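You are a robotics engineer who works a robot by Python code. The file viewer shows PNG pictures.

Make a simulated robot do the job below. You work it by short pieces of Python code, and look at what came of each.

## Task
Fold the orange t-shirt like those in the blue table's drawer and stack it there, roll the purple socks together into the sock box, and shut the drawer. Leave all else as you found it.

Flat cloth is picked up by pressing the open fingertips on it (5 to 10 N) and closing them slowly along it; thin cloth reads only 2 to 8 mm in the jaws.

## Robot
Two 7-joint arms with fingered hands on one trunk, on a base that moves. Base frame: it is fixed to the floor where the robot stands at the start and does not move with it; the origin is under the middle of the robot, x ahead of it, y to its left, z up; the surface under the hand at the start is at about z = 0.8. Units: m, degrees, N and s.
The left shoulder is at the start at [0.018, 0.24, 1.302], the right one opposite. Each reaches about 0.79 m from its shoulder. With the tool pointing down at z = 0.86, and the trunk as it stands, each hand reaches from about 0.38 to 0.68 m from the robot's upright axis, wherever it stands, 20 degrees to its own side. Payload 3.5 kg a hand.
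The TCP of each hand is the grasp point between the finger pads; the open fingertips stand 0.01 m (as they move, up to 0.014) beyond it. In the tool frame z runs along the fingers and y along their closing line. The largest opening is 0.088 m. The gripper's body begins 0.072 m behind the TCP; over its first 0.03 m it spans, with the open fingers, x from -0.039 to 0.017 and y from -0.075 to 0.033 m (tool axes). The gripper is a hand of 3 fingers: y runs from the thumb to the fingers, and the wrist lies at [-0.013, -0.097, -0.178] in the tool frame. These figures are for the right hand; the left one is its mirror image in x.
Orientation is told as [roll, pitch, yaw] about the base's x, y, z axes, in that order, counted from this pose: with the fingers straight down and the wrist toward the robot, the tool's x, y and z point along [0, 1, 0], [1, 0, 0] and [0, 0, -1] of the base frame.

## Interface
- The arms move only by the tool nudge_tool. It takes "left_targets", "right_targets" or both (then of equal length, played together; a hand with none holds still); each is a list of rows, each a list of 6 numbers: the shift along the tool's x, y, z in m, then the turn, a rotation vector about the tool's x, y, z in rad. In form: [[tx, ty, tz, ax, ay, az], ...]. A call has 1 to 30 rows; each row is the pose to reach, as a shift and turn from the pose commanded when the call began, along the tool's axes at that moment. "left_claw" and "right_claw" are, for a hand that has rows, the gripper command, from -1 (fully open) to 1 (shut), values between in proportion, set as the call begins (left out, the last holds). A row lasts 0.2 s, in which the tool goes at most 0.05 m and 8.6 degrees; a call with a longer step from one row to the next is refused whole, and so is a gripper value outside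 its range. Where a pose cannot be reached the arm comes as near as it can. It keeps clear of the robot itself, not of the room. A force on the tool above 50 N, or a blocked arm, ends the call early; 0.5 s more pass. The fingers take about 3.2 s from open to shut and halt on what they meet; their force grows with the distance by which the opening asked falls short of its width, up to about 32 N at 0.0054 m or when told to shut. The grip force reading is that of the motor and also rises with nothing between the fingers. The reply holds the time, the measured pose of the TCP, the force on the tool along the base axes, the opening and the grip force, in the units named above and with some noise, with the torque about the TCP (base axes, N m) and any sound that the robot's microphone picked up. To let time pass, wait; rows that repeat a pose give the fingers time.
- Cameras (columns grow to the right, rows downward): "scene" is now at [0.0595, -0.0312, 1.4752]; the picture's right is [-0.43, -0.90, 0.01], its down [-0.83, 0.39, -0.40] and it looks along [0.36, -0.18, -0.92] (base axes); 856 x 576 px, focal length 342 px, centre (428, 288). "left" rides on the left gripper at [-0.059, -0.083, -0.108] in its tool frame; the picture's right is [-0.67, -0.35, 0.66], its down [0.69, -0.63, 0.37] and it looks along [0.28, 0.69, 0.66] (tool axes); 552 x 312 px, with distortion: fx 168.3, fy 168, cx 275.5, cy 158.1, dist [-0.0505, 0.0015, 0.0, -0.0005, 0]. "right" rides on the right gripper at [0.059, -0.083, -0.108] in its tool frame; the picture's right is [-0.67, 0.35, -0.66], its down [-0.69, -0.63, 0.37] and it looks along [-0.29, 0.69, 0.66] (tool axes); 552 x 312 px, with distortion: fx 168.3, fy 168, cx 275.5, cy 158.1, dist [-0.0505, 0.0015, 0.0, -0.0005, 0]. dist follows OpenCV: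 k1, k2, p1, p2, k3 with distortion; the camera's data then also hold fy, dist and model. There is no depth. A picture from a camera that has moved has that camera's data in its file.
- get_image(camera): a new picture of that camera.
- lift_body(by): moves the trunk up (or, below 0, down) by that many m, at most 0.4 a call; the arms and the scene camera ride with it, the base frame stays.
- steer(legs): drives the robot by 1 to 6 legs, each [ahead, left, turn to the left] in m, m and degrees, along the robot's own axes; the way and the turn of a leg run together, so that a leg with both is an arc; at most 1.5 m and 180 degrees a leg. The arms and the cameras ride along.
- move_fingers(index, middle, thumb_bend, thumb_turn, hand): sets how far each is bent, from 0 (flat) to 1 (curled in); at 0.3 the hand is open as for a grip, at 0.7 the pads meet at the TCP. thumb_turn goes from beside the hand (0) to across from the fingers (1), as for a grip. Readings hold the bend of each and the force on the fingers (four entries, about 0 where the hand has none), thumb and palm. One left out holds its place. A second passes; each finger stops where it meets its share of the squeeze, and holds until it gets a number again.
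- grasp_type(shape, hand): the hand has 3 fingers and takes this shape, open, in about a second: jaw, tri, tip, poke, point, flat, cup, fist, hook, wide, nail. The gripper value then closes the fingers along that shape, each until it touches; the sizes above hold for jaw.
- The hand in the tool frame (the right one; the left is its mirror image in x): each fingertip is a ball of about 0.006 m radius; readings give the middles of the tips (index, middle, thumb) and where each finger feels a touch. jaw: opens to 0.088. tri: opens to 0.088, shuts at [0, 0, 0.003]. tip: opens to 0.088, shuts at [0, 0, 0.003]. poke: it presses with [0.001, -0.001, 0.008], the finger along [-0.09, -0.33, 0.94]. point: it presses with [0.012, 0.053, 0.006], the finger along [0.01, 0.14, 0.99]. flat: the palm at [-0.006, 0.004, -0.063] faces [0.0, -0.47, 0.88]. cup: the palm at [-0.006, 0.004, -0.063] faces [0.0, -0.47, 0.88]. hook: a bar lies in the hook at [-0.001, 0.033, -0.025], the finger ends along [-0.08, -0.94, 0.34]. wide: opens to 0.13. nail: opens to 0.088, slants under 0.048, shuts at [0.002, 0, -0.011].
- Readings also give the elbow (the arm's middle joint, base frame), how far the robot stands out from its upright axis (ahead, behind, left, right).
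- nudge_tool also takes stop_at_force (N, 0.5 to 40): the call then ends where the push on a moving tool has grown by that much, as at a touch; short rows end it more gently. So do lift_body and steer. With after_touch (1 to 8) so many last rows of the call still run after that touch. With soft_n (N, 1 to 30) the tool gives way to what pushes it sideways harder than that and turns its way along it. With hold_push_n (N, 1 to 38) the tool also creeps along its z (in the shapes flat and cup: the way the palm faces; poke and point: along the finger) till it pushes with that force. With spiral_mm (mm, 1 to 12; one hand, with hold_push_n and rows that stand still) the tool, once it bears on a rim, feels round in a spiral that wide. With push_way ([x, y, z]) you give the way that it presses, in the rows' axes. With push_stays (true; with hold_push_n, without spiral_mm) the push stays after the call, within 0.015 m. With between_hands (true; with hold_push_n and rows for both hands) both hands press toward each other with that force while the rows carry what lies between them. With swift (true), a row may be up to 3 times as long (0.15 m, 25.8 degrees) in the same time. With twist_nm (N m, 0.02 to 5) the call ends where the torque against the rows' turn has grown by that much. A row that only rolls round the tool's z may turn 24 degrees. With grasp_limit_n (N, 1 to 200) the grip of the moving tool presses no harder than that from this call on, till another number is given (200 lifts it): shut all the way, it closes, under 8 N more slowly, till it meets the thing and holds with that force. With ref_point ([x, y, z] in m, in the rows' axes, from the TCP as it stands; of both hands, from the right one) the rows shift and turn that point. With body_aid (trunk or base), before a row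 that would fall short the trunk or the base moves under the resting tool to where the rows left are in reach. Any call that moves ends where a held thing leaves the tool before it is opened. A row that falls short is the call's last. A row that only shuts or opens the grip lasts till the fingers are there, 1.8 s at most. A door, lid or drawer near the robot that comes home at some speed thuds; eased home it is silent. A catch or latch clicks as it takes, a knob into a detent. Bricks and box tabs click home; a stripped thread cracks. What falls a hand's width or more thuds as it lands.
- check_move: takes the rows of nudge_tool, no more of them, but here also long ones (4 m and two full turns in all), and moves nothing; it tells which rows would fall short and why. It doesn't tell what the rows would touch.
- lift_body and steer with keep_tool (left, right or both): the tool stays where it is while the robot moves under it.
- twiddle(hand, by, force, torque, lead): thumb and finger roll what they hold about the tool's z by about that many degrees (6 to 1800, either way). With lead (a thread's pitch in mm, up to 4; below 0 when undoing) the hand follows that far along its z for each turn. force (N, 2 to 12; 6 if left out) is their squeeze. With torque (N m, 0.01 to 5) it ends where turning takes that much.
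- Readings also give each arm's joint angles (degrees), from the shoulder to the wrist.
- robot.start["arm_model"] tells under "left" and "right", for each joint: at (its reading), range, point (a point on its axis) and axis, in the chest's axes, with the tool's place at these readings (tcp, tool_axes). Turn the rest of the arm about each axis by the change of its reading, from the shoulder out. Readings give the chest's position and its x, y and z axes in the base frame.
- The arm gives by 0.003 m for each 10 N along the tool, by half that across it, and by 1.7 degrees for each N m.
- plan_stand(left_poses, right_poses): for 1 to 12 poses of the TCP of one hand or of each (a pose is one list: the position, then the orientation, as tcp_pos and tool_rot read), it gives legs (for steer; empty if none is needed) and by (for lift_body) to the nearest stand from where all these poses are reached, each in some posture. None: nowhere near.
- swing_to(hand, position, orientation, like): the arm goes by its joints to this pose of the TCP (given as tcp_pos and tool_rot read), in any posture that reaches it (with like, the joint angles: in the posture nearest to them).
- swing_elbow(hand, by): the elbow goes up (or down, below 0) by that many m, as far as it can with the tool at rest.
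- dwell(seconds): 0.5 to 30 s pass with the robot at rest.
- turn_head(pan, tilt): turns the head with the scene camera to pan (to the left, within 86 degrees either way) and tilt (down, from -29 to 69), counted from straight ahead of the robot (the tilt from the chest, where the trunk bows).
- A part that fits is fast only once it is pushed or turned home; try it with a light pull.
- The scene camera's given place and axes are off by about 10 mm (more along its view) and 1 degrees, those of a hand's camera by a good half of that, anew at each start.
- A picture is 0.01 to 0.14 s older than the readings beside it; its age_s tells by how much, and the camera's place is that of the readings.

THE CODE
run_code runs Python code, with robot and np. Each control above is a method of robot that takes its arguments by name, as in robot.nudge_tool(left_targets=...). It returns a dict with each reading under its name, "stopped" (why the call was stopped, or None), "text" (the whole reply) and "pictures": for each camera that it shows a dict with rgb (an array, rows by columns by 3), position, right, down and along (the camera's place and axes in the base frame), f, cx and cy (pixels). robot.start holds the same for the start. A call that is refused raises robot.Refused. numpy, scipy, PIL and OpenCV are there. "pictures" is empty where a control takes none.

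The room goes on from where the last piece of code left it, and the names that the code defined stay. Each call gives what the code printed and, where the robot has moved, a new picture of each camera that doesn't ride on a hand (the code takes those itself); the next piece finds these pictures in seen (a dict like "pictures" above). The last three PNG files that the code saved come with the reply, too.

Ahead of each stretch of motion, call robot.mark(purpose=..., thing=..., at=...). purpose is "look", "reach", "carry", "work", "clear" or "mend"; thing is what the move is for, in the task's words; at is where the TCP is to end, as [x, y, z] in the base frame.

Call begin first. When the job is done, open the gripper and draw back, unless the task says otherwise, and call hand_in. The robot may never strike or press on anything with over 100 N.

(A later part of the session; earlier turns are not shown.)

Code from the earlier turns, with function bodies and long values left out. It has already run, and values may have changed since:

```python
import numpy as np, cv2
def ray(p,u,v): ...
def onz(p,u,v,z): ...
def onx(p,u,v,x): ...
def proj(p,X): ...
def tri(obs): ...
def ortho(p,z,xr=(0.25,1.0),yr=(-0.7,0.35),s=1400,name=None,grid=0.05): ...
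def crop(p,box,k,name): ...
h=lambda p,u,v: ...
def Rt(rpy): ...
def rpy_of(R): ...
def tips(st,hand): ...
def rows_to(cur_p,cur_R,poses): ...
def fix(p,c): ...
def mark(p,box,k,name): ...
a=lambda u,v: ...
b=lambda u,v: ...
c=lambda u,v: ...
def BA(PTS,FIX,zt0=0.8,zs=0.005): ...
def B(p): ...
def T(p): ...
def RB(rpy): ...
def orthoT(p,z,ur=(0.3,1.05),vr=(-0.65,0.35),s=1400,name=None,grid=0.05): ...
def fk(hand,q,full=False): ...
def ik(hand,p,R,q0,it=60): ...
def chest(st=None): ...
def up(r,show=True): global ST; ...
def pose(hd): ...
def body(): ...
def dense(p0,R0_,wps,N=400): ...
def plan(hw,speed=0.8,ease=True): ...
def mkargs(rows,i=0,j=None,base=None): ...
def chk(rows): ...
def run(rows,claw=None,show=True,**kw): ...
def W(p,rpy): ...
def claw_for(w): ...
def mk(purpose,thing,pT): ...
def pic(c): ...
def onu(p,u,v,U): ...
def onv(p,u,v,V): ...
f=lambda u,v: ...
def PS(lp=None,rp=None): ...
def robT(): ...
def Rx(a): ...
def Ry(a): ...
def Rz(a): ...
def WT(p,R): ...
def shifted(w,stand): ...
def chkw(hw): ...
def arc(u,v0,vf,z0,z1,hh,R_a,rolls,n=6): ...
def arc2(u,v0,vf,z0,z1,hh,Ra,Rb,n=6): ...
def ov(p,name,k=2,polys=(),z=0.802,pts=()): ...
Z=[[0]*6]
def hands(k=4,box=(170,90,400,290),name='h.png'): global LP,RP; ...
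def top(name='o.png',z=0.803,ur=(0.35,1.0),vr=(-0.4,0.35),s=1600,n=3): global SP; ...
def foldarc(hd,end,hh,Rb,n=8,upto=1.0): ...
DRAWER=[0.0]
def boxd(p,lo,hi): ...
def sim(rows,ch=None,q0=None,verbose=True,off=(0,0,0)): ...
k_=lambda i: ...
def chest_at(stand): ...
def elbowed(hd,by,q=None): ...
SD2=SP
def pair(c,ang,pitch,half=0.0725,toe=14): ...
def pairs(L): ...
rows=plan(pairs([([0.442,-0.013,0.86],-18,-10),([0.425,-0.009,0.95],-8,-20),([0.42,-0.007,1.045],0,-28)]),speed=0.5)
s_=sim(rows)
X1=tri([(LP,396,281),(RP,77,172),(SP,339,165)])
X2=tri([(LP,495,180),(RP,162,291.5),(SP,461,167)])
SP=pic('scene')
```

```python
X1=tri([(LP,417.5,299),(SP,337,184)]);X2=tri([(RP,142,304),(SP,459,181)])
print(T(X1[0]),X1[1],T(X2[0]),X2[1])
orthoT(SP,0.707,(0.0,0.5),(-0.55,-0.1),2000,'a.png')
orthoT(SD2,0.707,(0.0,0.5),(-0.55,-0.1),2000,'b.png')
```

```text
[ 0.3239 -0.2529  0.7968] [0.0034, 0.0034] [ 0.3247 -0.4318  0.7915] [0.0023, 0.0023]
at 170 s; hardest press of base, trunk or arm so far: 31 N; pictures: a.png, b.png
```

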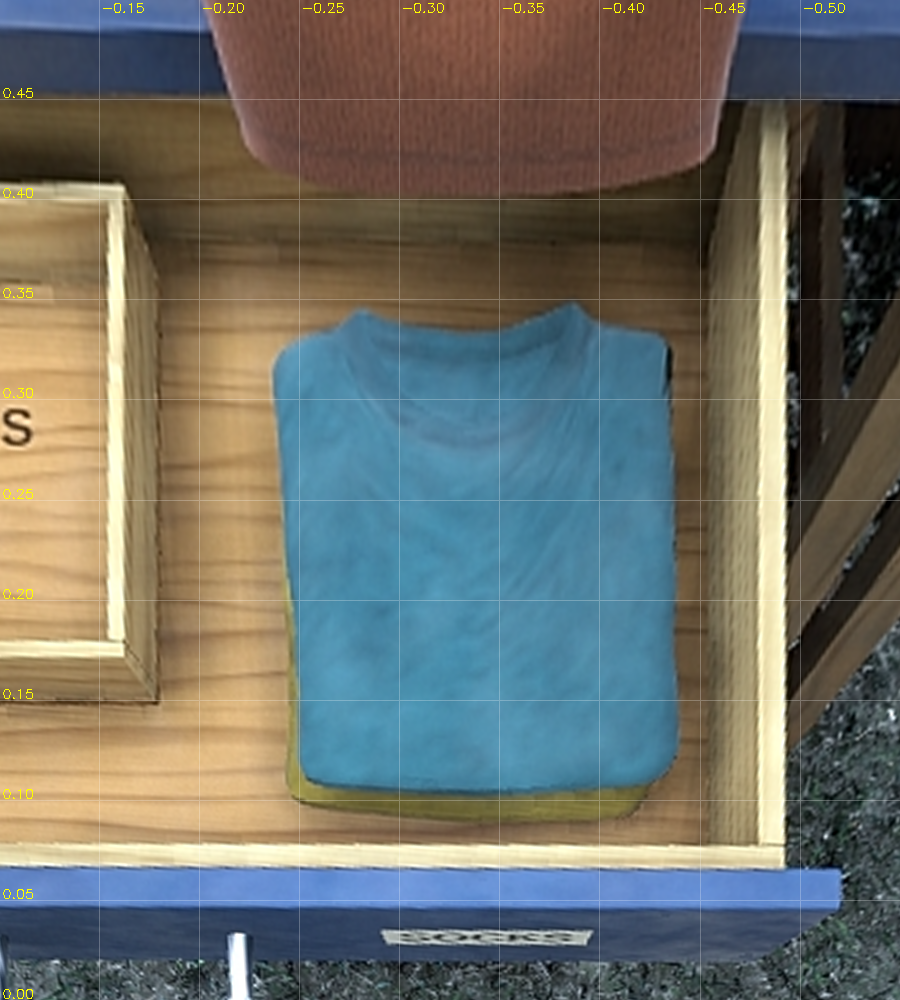

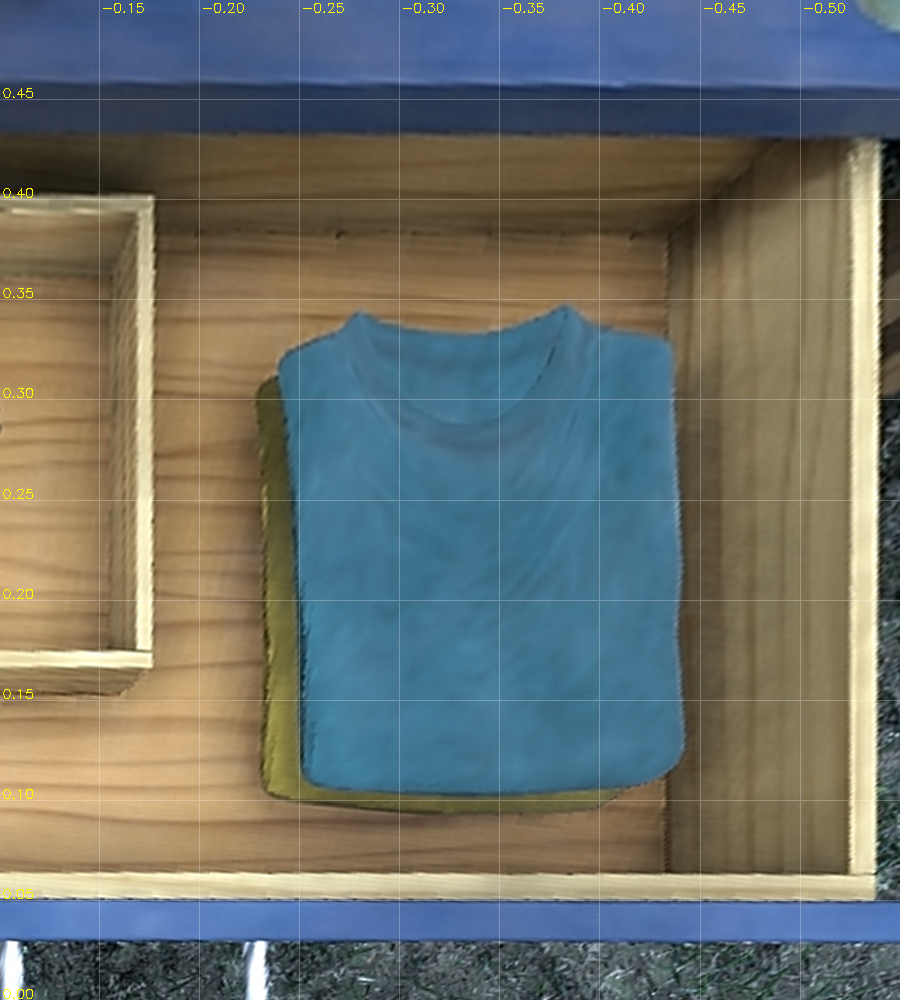

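```python
DRAWER[0]=0.347
L_=[([0.328,-0.333,0.995],0,-27),([0.352,-0.332,0.962],0,-26),([0.32,-0.333,0.925],0,-24),([0.25,-0.335,0.858],1,-18),([0.185,-0.337,0.797],1,-12)]
rows=plan(pairs(L_),speed=0.4);s_=sim(rows)
full=plan(pairs(L_+[([0.116,-0.338,0.738],1,-8)]));sim(full);chk(full)
if chk(rows) and s_['ok']:
    run(rows);hands(2,(60,0,500,312));top(z=0.72,ur=(0.0,0.5),vr=(-0.55,-0.1),s=2000)
```

```text
left worst [0.    0.021 0.   ] clear (np.float64(-0.001), 17, 'elbow') q [  62.   40.  -44.  133.   61. -119.  102.] elbow [0.02 0.04 0.84]
right worst [0.    0.027 0.   ] clear (np.float64(0.088), 17, 'cam') q [  74.   56.  -58.  135.   60. -102.  107.] elbow [ 0.04 -0.74  0.92]
left worst [ 0.     0.008 10.   ] clear (np.float64(-0.038), 11, 'elbow') q [  53.   38.  -52.  139.   54. -125.  109.] elbow [-0.01  0.04  0.8 ]
right worst [ 0.     0.026 11.   ] clear (np.float64(0.036), 11, 'cam') q [  46.   39.  -45.  141.   51. -119.   98.] elbow [-0.04 -0.71  0.78]
check 12 rows: every row is in reach
check 18 rows: every row is in reach
at 173 s; hardest press of base, trunk or arm so far: 31 N; pictures: scene
```

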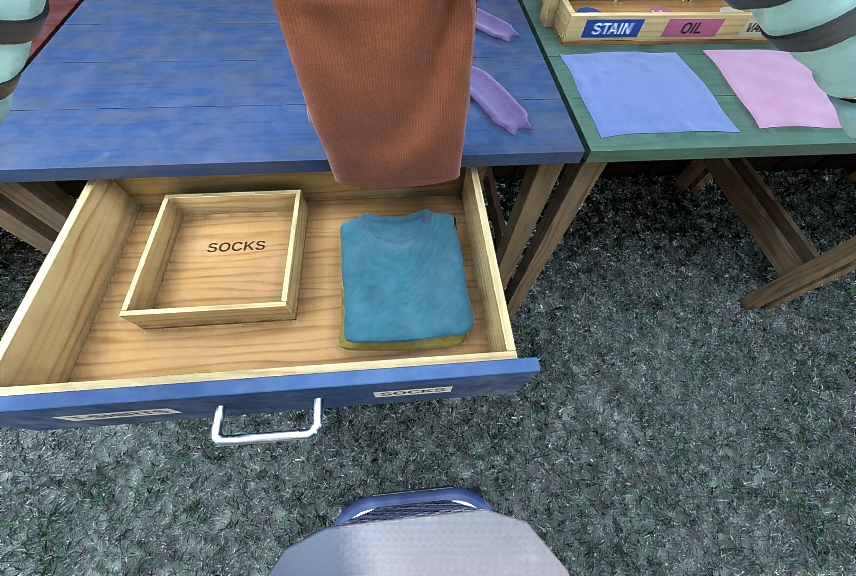

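```python
fullrows=plan(pairs(L_+[([0.116,-0.338,0.738],1,-8)]),speed=0.4)
for by in (0.07,0.10,0.13):
    q=elbowed('left',by);print(by,q.round(0));sim(fullrows,q0={'left':q})
```

```text
0.07 [104.  56. -50. 107.  73. -91.  86.]
left worst [ 0.     0.037 21.   ] clear (np.float64(0.036), 21, 'cam') q [  72.   49.  -72.  140.   57. -116.  125.] elbow [0.04 0.06 0.89]
right worst [ 0.     0.026 20.   ] clear (np.float64(0.036), 21, 'cam') q [  46.   39.  -45.  141.   51. -119.   98.] elbow [-0.04 -0.71  0.78]
0.1 [110.  60. -60. 107.  74. -85.  89.]
left worst [ 0.     0.042 21.   ] clear (np.float64(0.036), 21, 'cam') q [  81.   51.  -80.  140.   57. -112.  131.] elbow [0.06 0.05 0.92]
right worst [ 0.     0.026 20.   ] clear (np.float64(0.036), 21, 'cam') q [  46.   39.  -45.  141.   51. -119.   98.] elbow [-0.04 -0.71  0.78]
0.13 [118.  62. -70. 107.  74. -78.  91.]
left worst [ 0.     0.046 21.   ] clear (np.float64(0.036), 21, 'cam') q [  90.   51.  -89.  140.   57. -108.  137.] elbow [0.07 0.05 0.96]
right worst [ 0.     0.026 20.   ] clear (np.float64(0.036), 21, 'cam') q [  46.   39.  -45.  141.   51. -119.   98.] elbow [-0.04 -0.71  0.78]
at 173 s; hardest press of base, trunk or arm so far: 31 N; pictures: none, as the robot has not moved
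```

```python
up(robot.swing_elbow(hand='left',by=0.12),False)
rows=plan(pairs(L_),speed=0.4);s_=sim(rows)
if chk(rows) and s_['ok']:
    run(rows);hands(2,(60,0,500,312));top(z=0.72,ur=(0.0,0.5),vr=(-0.55,-0.1),s=2000)
```

```text
left worst [0.   0.03 0.  ] clear (np.float64(0.088), 17, 'cam') q [ 95.  57. -81. 134.  61. -97. 123.] elbow [0.07 0.06 1.  ]
right worst [0.    0.026 0.   ] clear (np.float64(0.088), 17, 'cam') q [  74.   56.  -58.  135.   60. -102.  107.] elbow [ 0.04 -0.74  0.92]
check 18 rows: every row is in reach
t 181.5 stopped: None
  left T [ 0.1831 -0.2645  0.7965] [  0.3 -12.  -13.2] F [0.2, 0.1, 1.8] w 0.0 gf 32.1 q [94.7, 57.0, -79.9, 134.1, 61.0, -97.7, 122.4] elb [0.07 0.06 1.  ]
  right T [ 0.1857 -0.4094  0.7963] [  0.1 -11.9  15. ] F [3.3, -1.2, 3.7] w 0.0 gf 32.4 q [74.1, 55.3, -57.6, 134.8, 61.0, -103.4, 107.2] elb [ 0.04 -0.74  0.92]
  * left joints allow a turn about the tool's z of: [60.0, -30.0]
  * right joints allow a turn about the tool's z of: [30.0, -310.0]
  * hardest press of base, trunk or arm so far: 31 N
  * stops so far: 1
at 182 s; hardest press of base, trunk or arm so far: 31 N; pictures: scene, h.png, o.png
```

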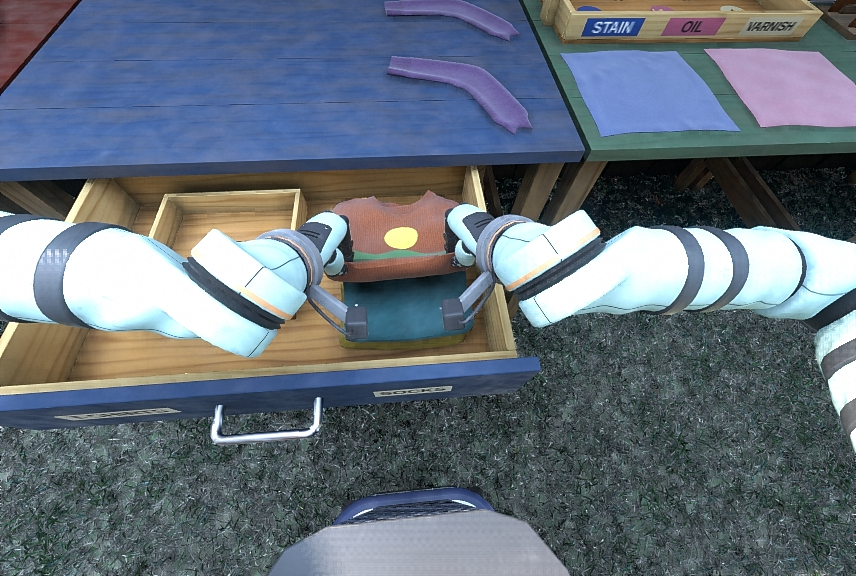

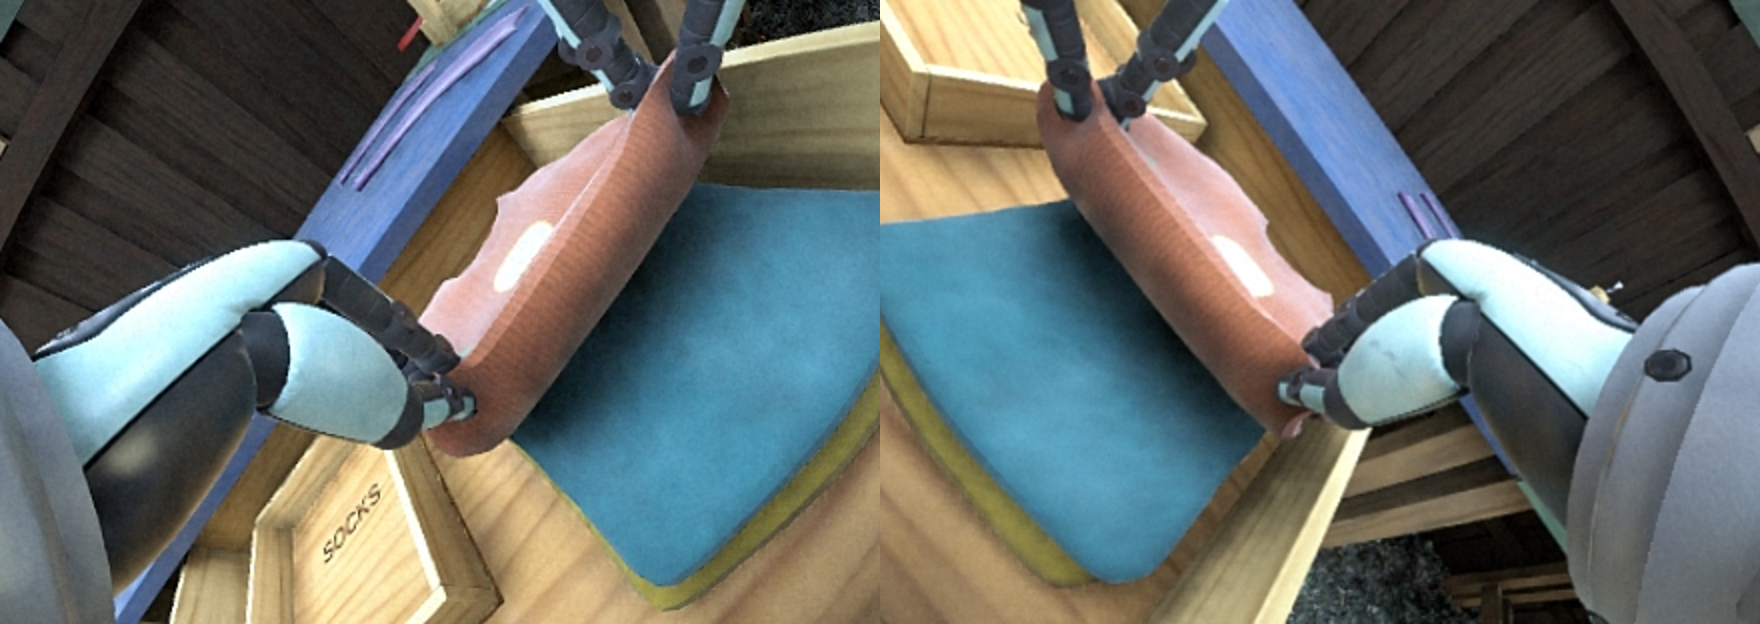

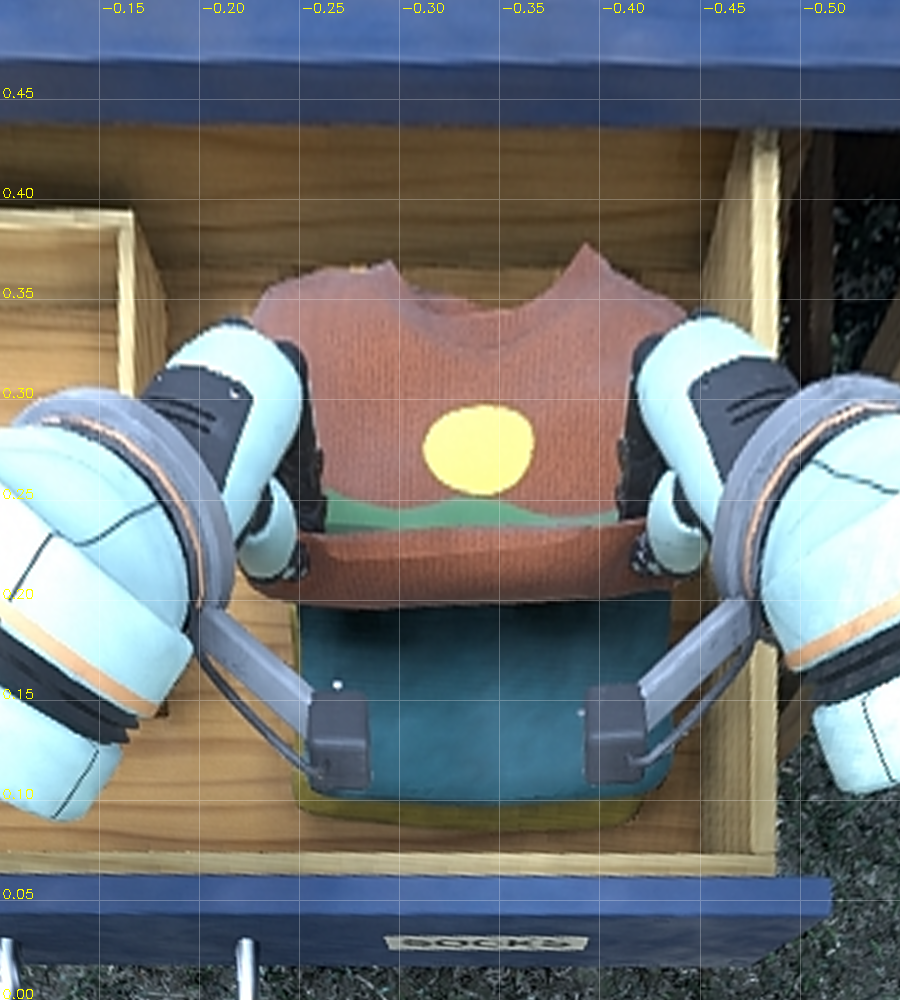

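```python
rows=plan(pairs([([0.116,-0.339,0.739],1,-8)]),speed=0.35);s_=sim(rows)
if chk(rows) and s_['ok']:
    run(rows);hands(2,(60,0,500,312));top(z=0.73,ur=(0.0,0.5),vr=(-0.55,-0.1),s=2000)
```

```text
left worst [0.    0.034 0.   ] clear (np.float64(0.037), 6, 'cam') q [  88.   51.  -86.  140.   58. -109.  135.] elbow [0.07 0.05 0.95]
right worst [0.    0.026 6.   ] clear (np.float64(0.037), 6, 'cam') q [  38.   31.  -37.  141.   49. -123.   87.] elbow [-0.07 -0.68  0.75]
check 7 rows: every row is in reach
t 183.3 stopped: None
  left T [ 0.1153 -0.2665  0.7396] [ -0.5  -8.1 -12.9] F [2.0, -0.4, 1.6] w 0.0 gf 32.2 q [86.5, 51.6, -85.3, 140.6, 57.1, -108.9, 134.5] elb [0.07 0.05 0.95]
  right T [ 0.1178 -0.4116  0.739 ] [ 0.1 -8.3 15. ] F [2.4, 0.6, 2.6] w 0.0 gf 32.6 q [65.7, 52.7, -65.2, 142.1, 54.0, -111.0, 116.1] elb [ 0.02 -0.74  0.88]
  * left joints allow a turn about the tool's z of: [70.0, -20.0]
  * right joints allow a turn about the tool's z of: [20.0, -320.0]
  * hardest press of base, trunk or arm so far: 31 N
  * stops so far: 1
at 183 s; hardest press of base, trunk or arm so far: 31 N; pictures: scene, h.png, o.png
```

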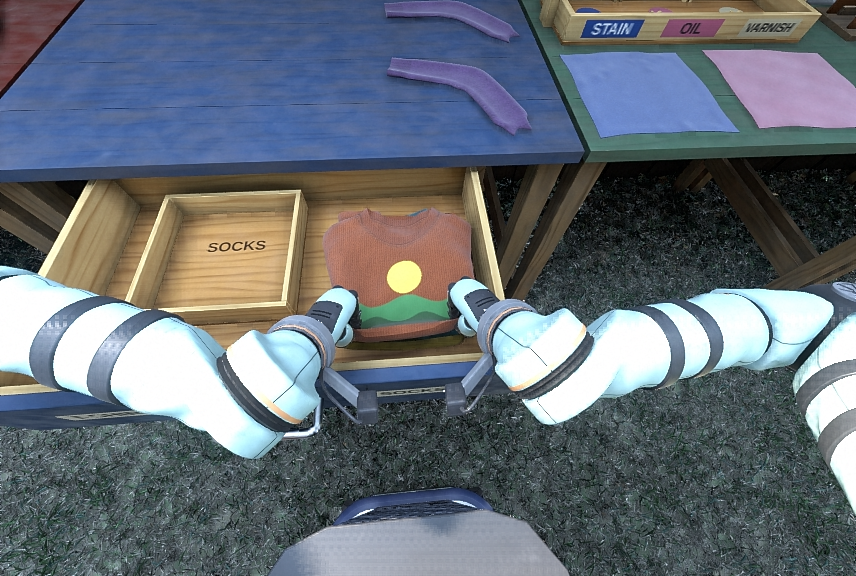

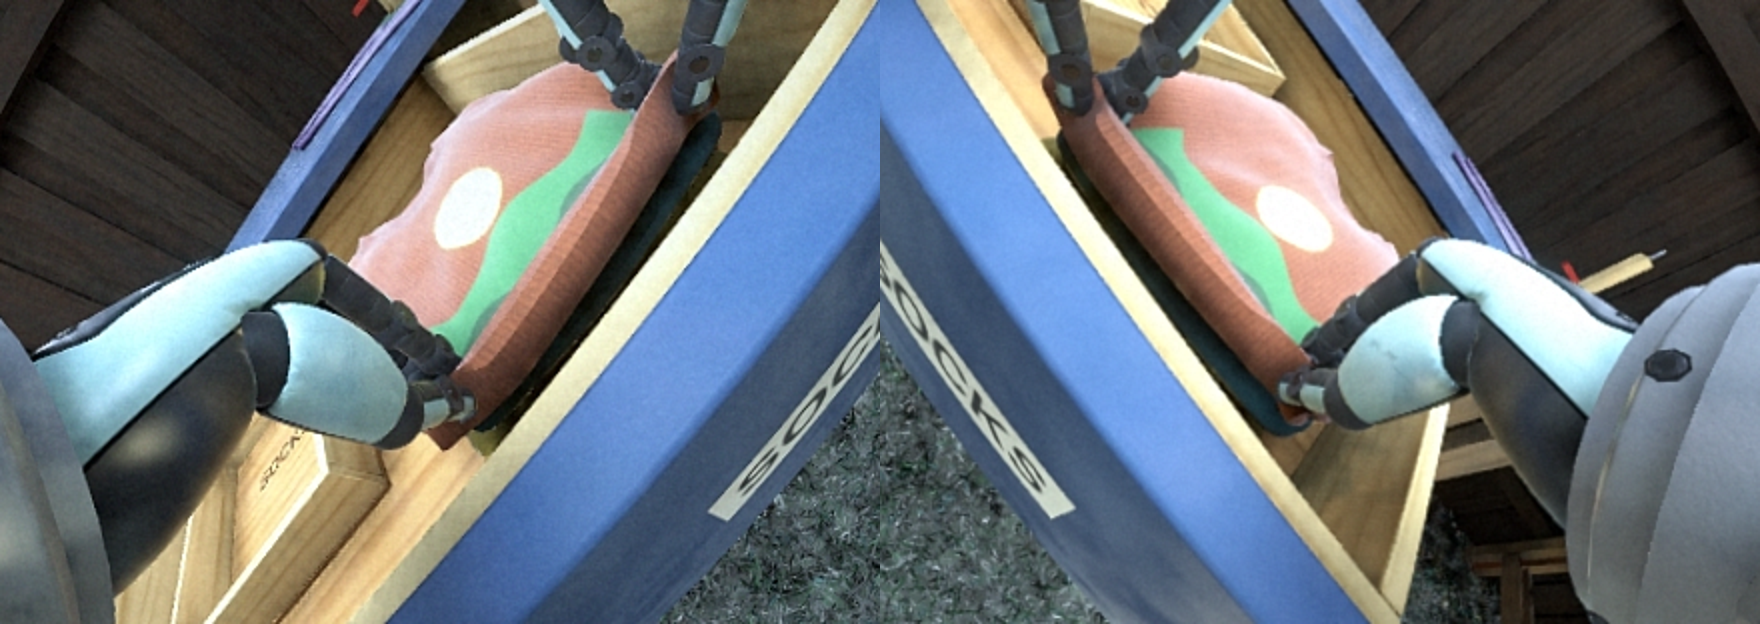

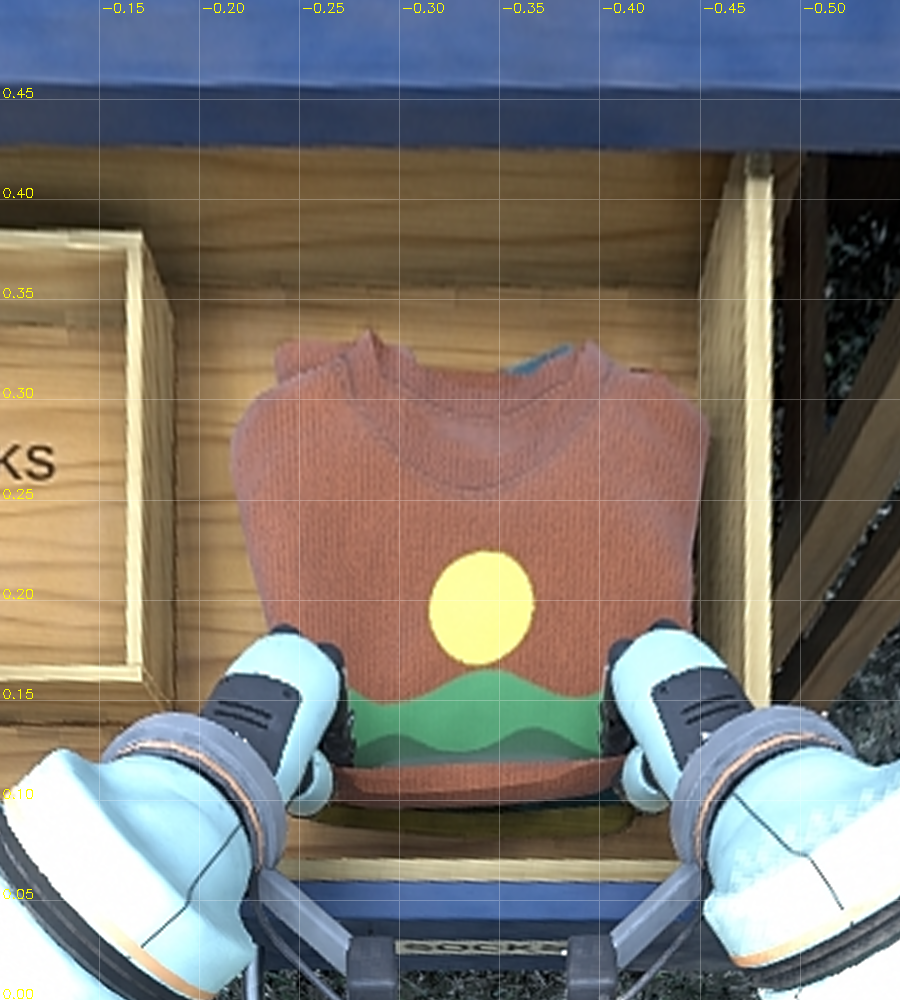

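```python
mk('clear','orange t-shirt',[0.16,-0.44,0.86])
up(robot.nudge_tool(left_targets=Z,right_targets=Z,left_claw=claw_for(0.024),right_claw=claw_for(0.024)),False)
wl=[W([0.112,-0.266,0.775],[0,-8,-13]),W([0.14,-0.235,0.83],[0,-8,-15]),W([0.20,-0.16,0.86],[0,-10,-20])]
wr=[W([0.114,-0.412,0.775],[0,-8,15]),W([0.14,-0.435,0.83],[0,-8,17]),W([0.20,-0.50,0.86],[0,-10,20])]
rows=plan({'left':wl,'right':wr},speed=0.6);s_=sim(rows)
if chk(rows) and s_['ok']:
    run(rows);hands(2,(60,0,500,312));top(z=0.73,ur=(0.0,0.5),vr=(-0.55,-0.1),s=2000,n=5)
    mark(SP,(300,170,520,370),6,'a.png')
```

```text
left worst [0.003 0.585 6.   ] clear (np.float64(-0.033), 7, 'elbow') q [  59.  -20.   27.  134.   61. -161.   36.] elbow [-0.03 -0.22  0.78]
right worst [0.01  1.265 2.   ] clear (np.float64(-0.034), 7, 'elbow') q [  59.  -20.   28.  134.   61. -161.   35.] elbow [-0.03 -0.43  0.78]
check 8 rows: every row is in reach
at 185 s; hardest press of base, trunk or arm so far: 31 N; pictures: scene
```

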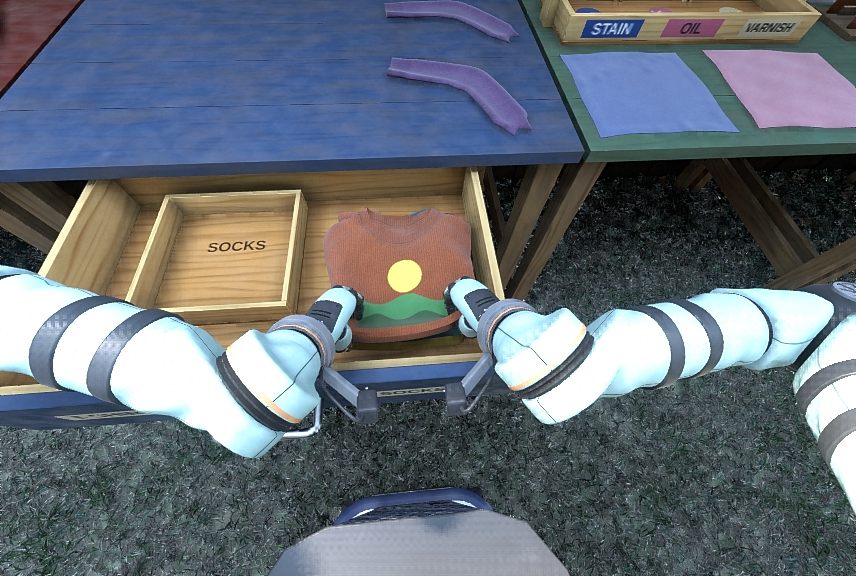

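```python
hands(2,(60,0,500,312),'h0.png')
wl=[W([0.122,-0.266,0.768],[0,-1,-13]),W([0.18,-0.25,0.815],[0,0,-15]),W([0.25,-0.19,0.85],[0,-2,-20])]
wr=[W([0.124,-0.412,0.768],[0,-1,15]),W([0.18,-0.425,0.815],[0,0,17]),W([0.25,-0.485,0.85],[0,-2,20])]
rows=plan({'left':wl,'right':wr},speed=0.6);s_=sim(rows)
if chk(rows) and s_['ok']:
    run(rows);hands(2,(60,0,500,312));top(z=0.73,ur=(0.0,0.5),vr=(-0.55,-0.1),s=2000,n=5)
```

```text
left worst [0.    0.005 1.   ] clear (np.float64(0.052), 0, 'cam') q [ 94.  70. -67. 118.  83. -77.  78.] elbow [0.03 0.11 1.03]
right worst [0.    0.029 0.   ] clear (np.float64(0.051), 0, 'cam') q [  62.   46.  -19.  118.   86. -116.   71.] elbow [ 0.02 -0.73  0.86]
check 9 rows: every row is in reach
t 186.5 stopped: stopped in row 6 (right hand): the held thing left the tool; the commanded pose is now the measured one
  left T [ 0.1889 -0.2451  0.8209] [  0.    0.1 -15.8] F [0.5, -2.0, 1.3] w 0.0233 gf 0.0 q [97.5, 61.9, -73.0, 128.3, 80.7, -90.5, 104.8] elb [0.05 0.08 1.02]
  right T [ 0.1894 -0.4301  0.8214] [-0.2 -0.1 17.1] F [-0.7, 0.1, 1.2] w 0.0225 gf 0.0 q [78.8, 58.7, -51.3, 129.2, 83.2, -103.8, 98.1] elb [ 0.04 -0.75  0.95]
  * left joints allow a turn about the tool's z of: [140.0, -50.0]
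  * right joints allow a turn about the tool's z of: [50.0, -130.0]
  * hardest press of base, trunk or arm so far: 31 N
  * stops so far: 1
  * stopped in row 6 (right hand): the held thing left the tool; the commanded pose is now the measured one
at 187 s; hardest press of base, trunk or arm so far: 31 N; pictures: scene, h0.png, h.png, o.png
```

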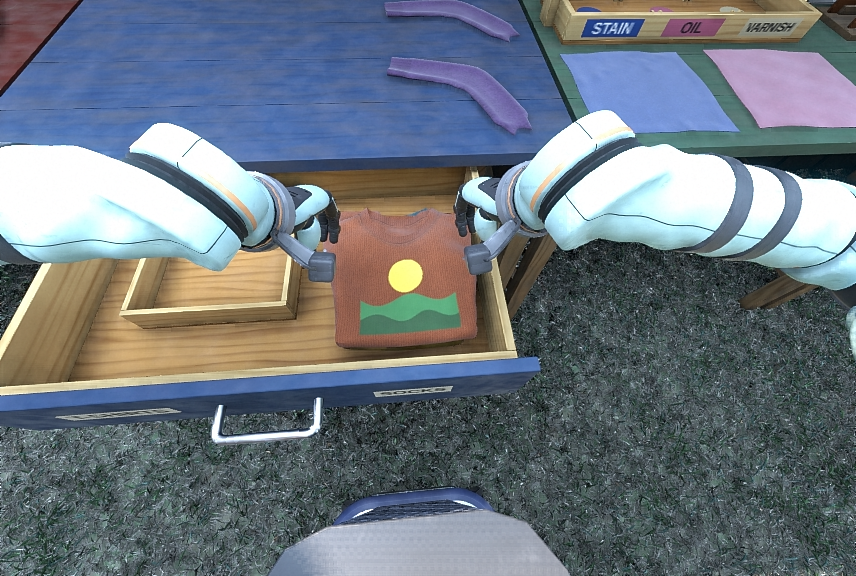

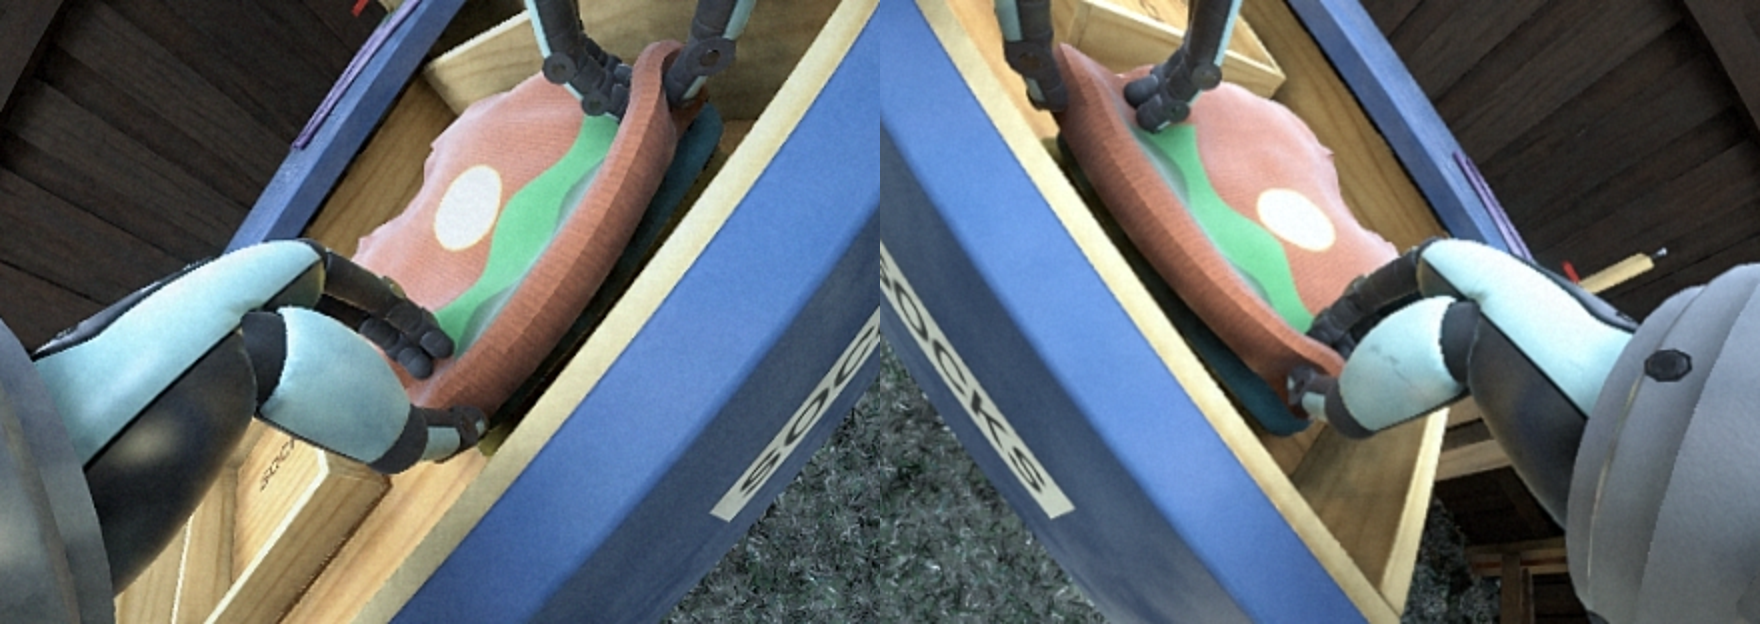

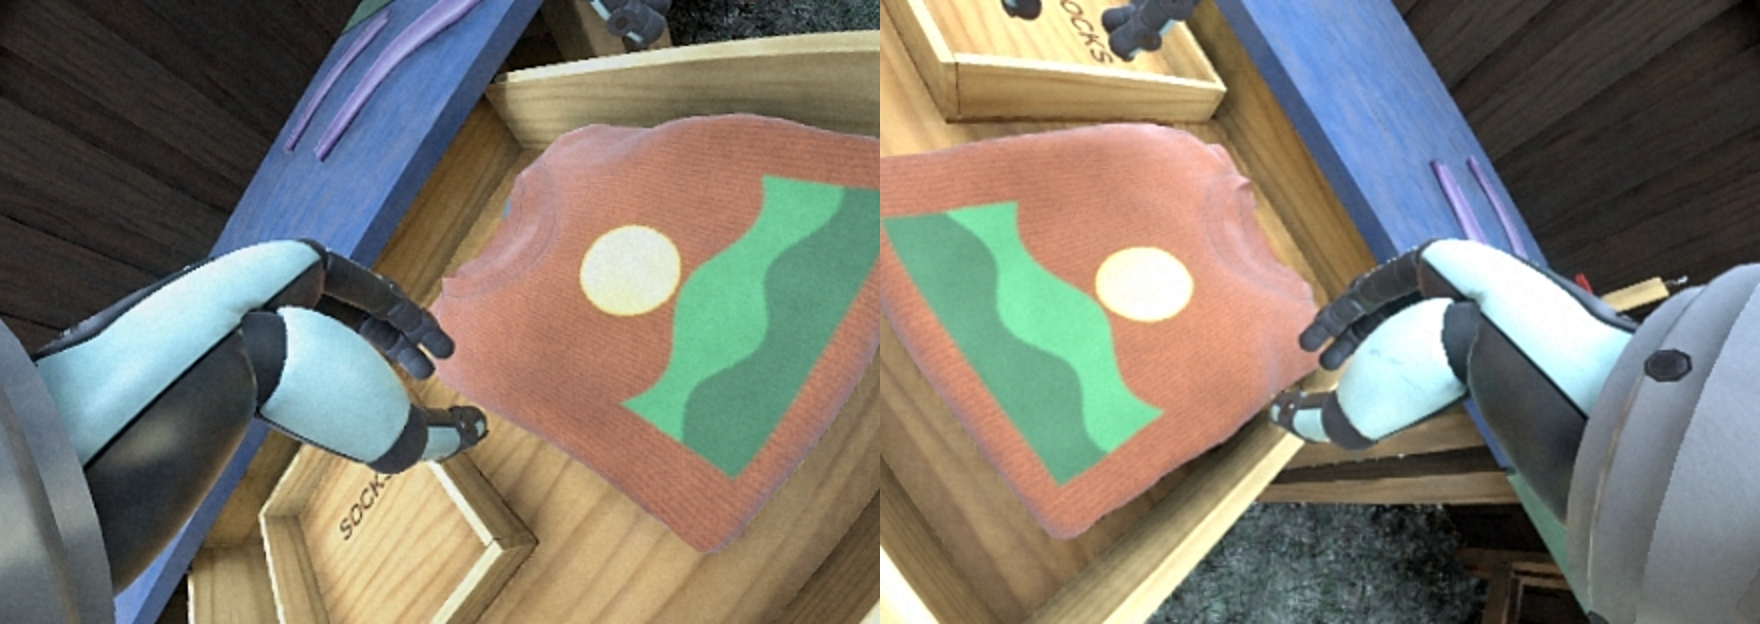

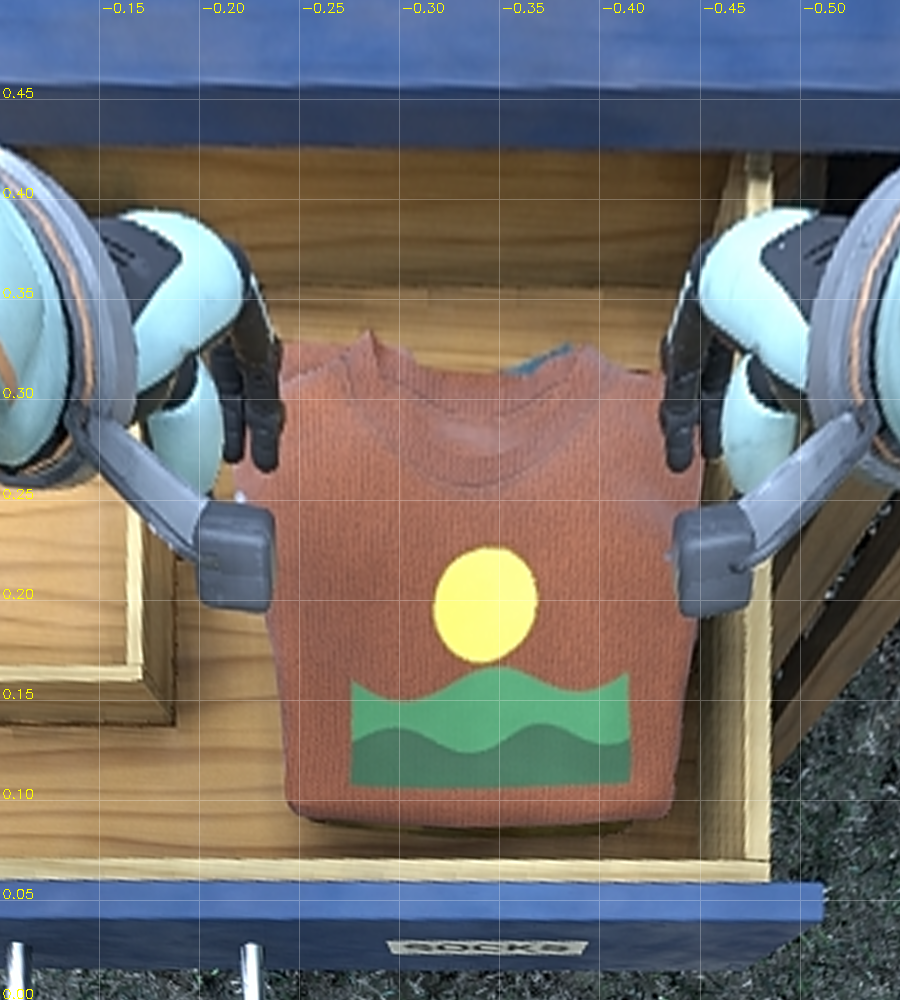

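```python
mark(SP,(310,180,500,360),7,'a.png');mark(LP,(230,20,552,300),4,'b.png');mark(RP,(0,20,322,300),4,'c.png')
```

```text
at 187 s; hardest press of base, trunk or arm so far: 31 N; pictures: a.png, b.png, c.png
```

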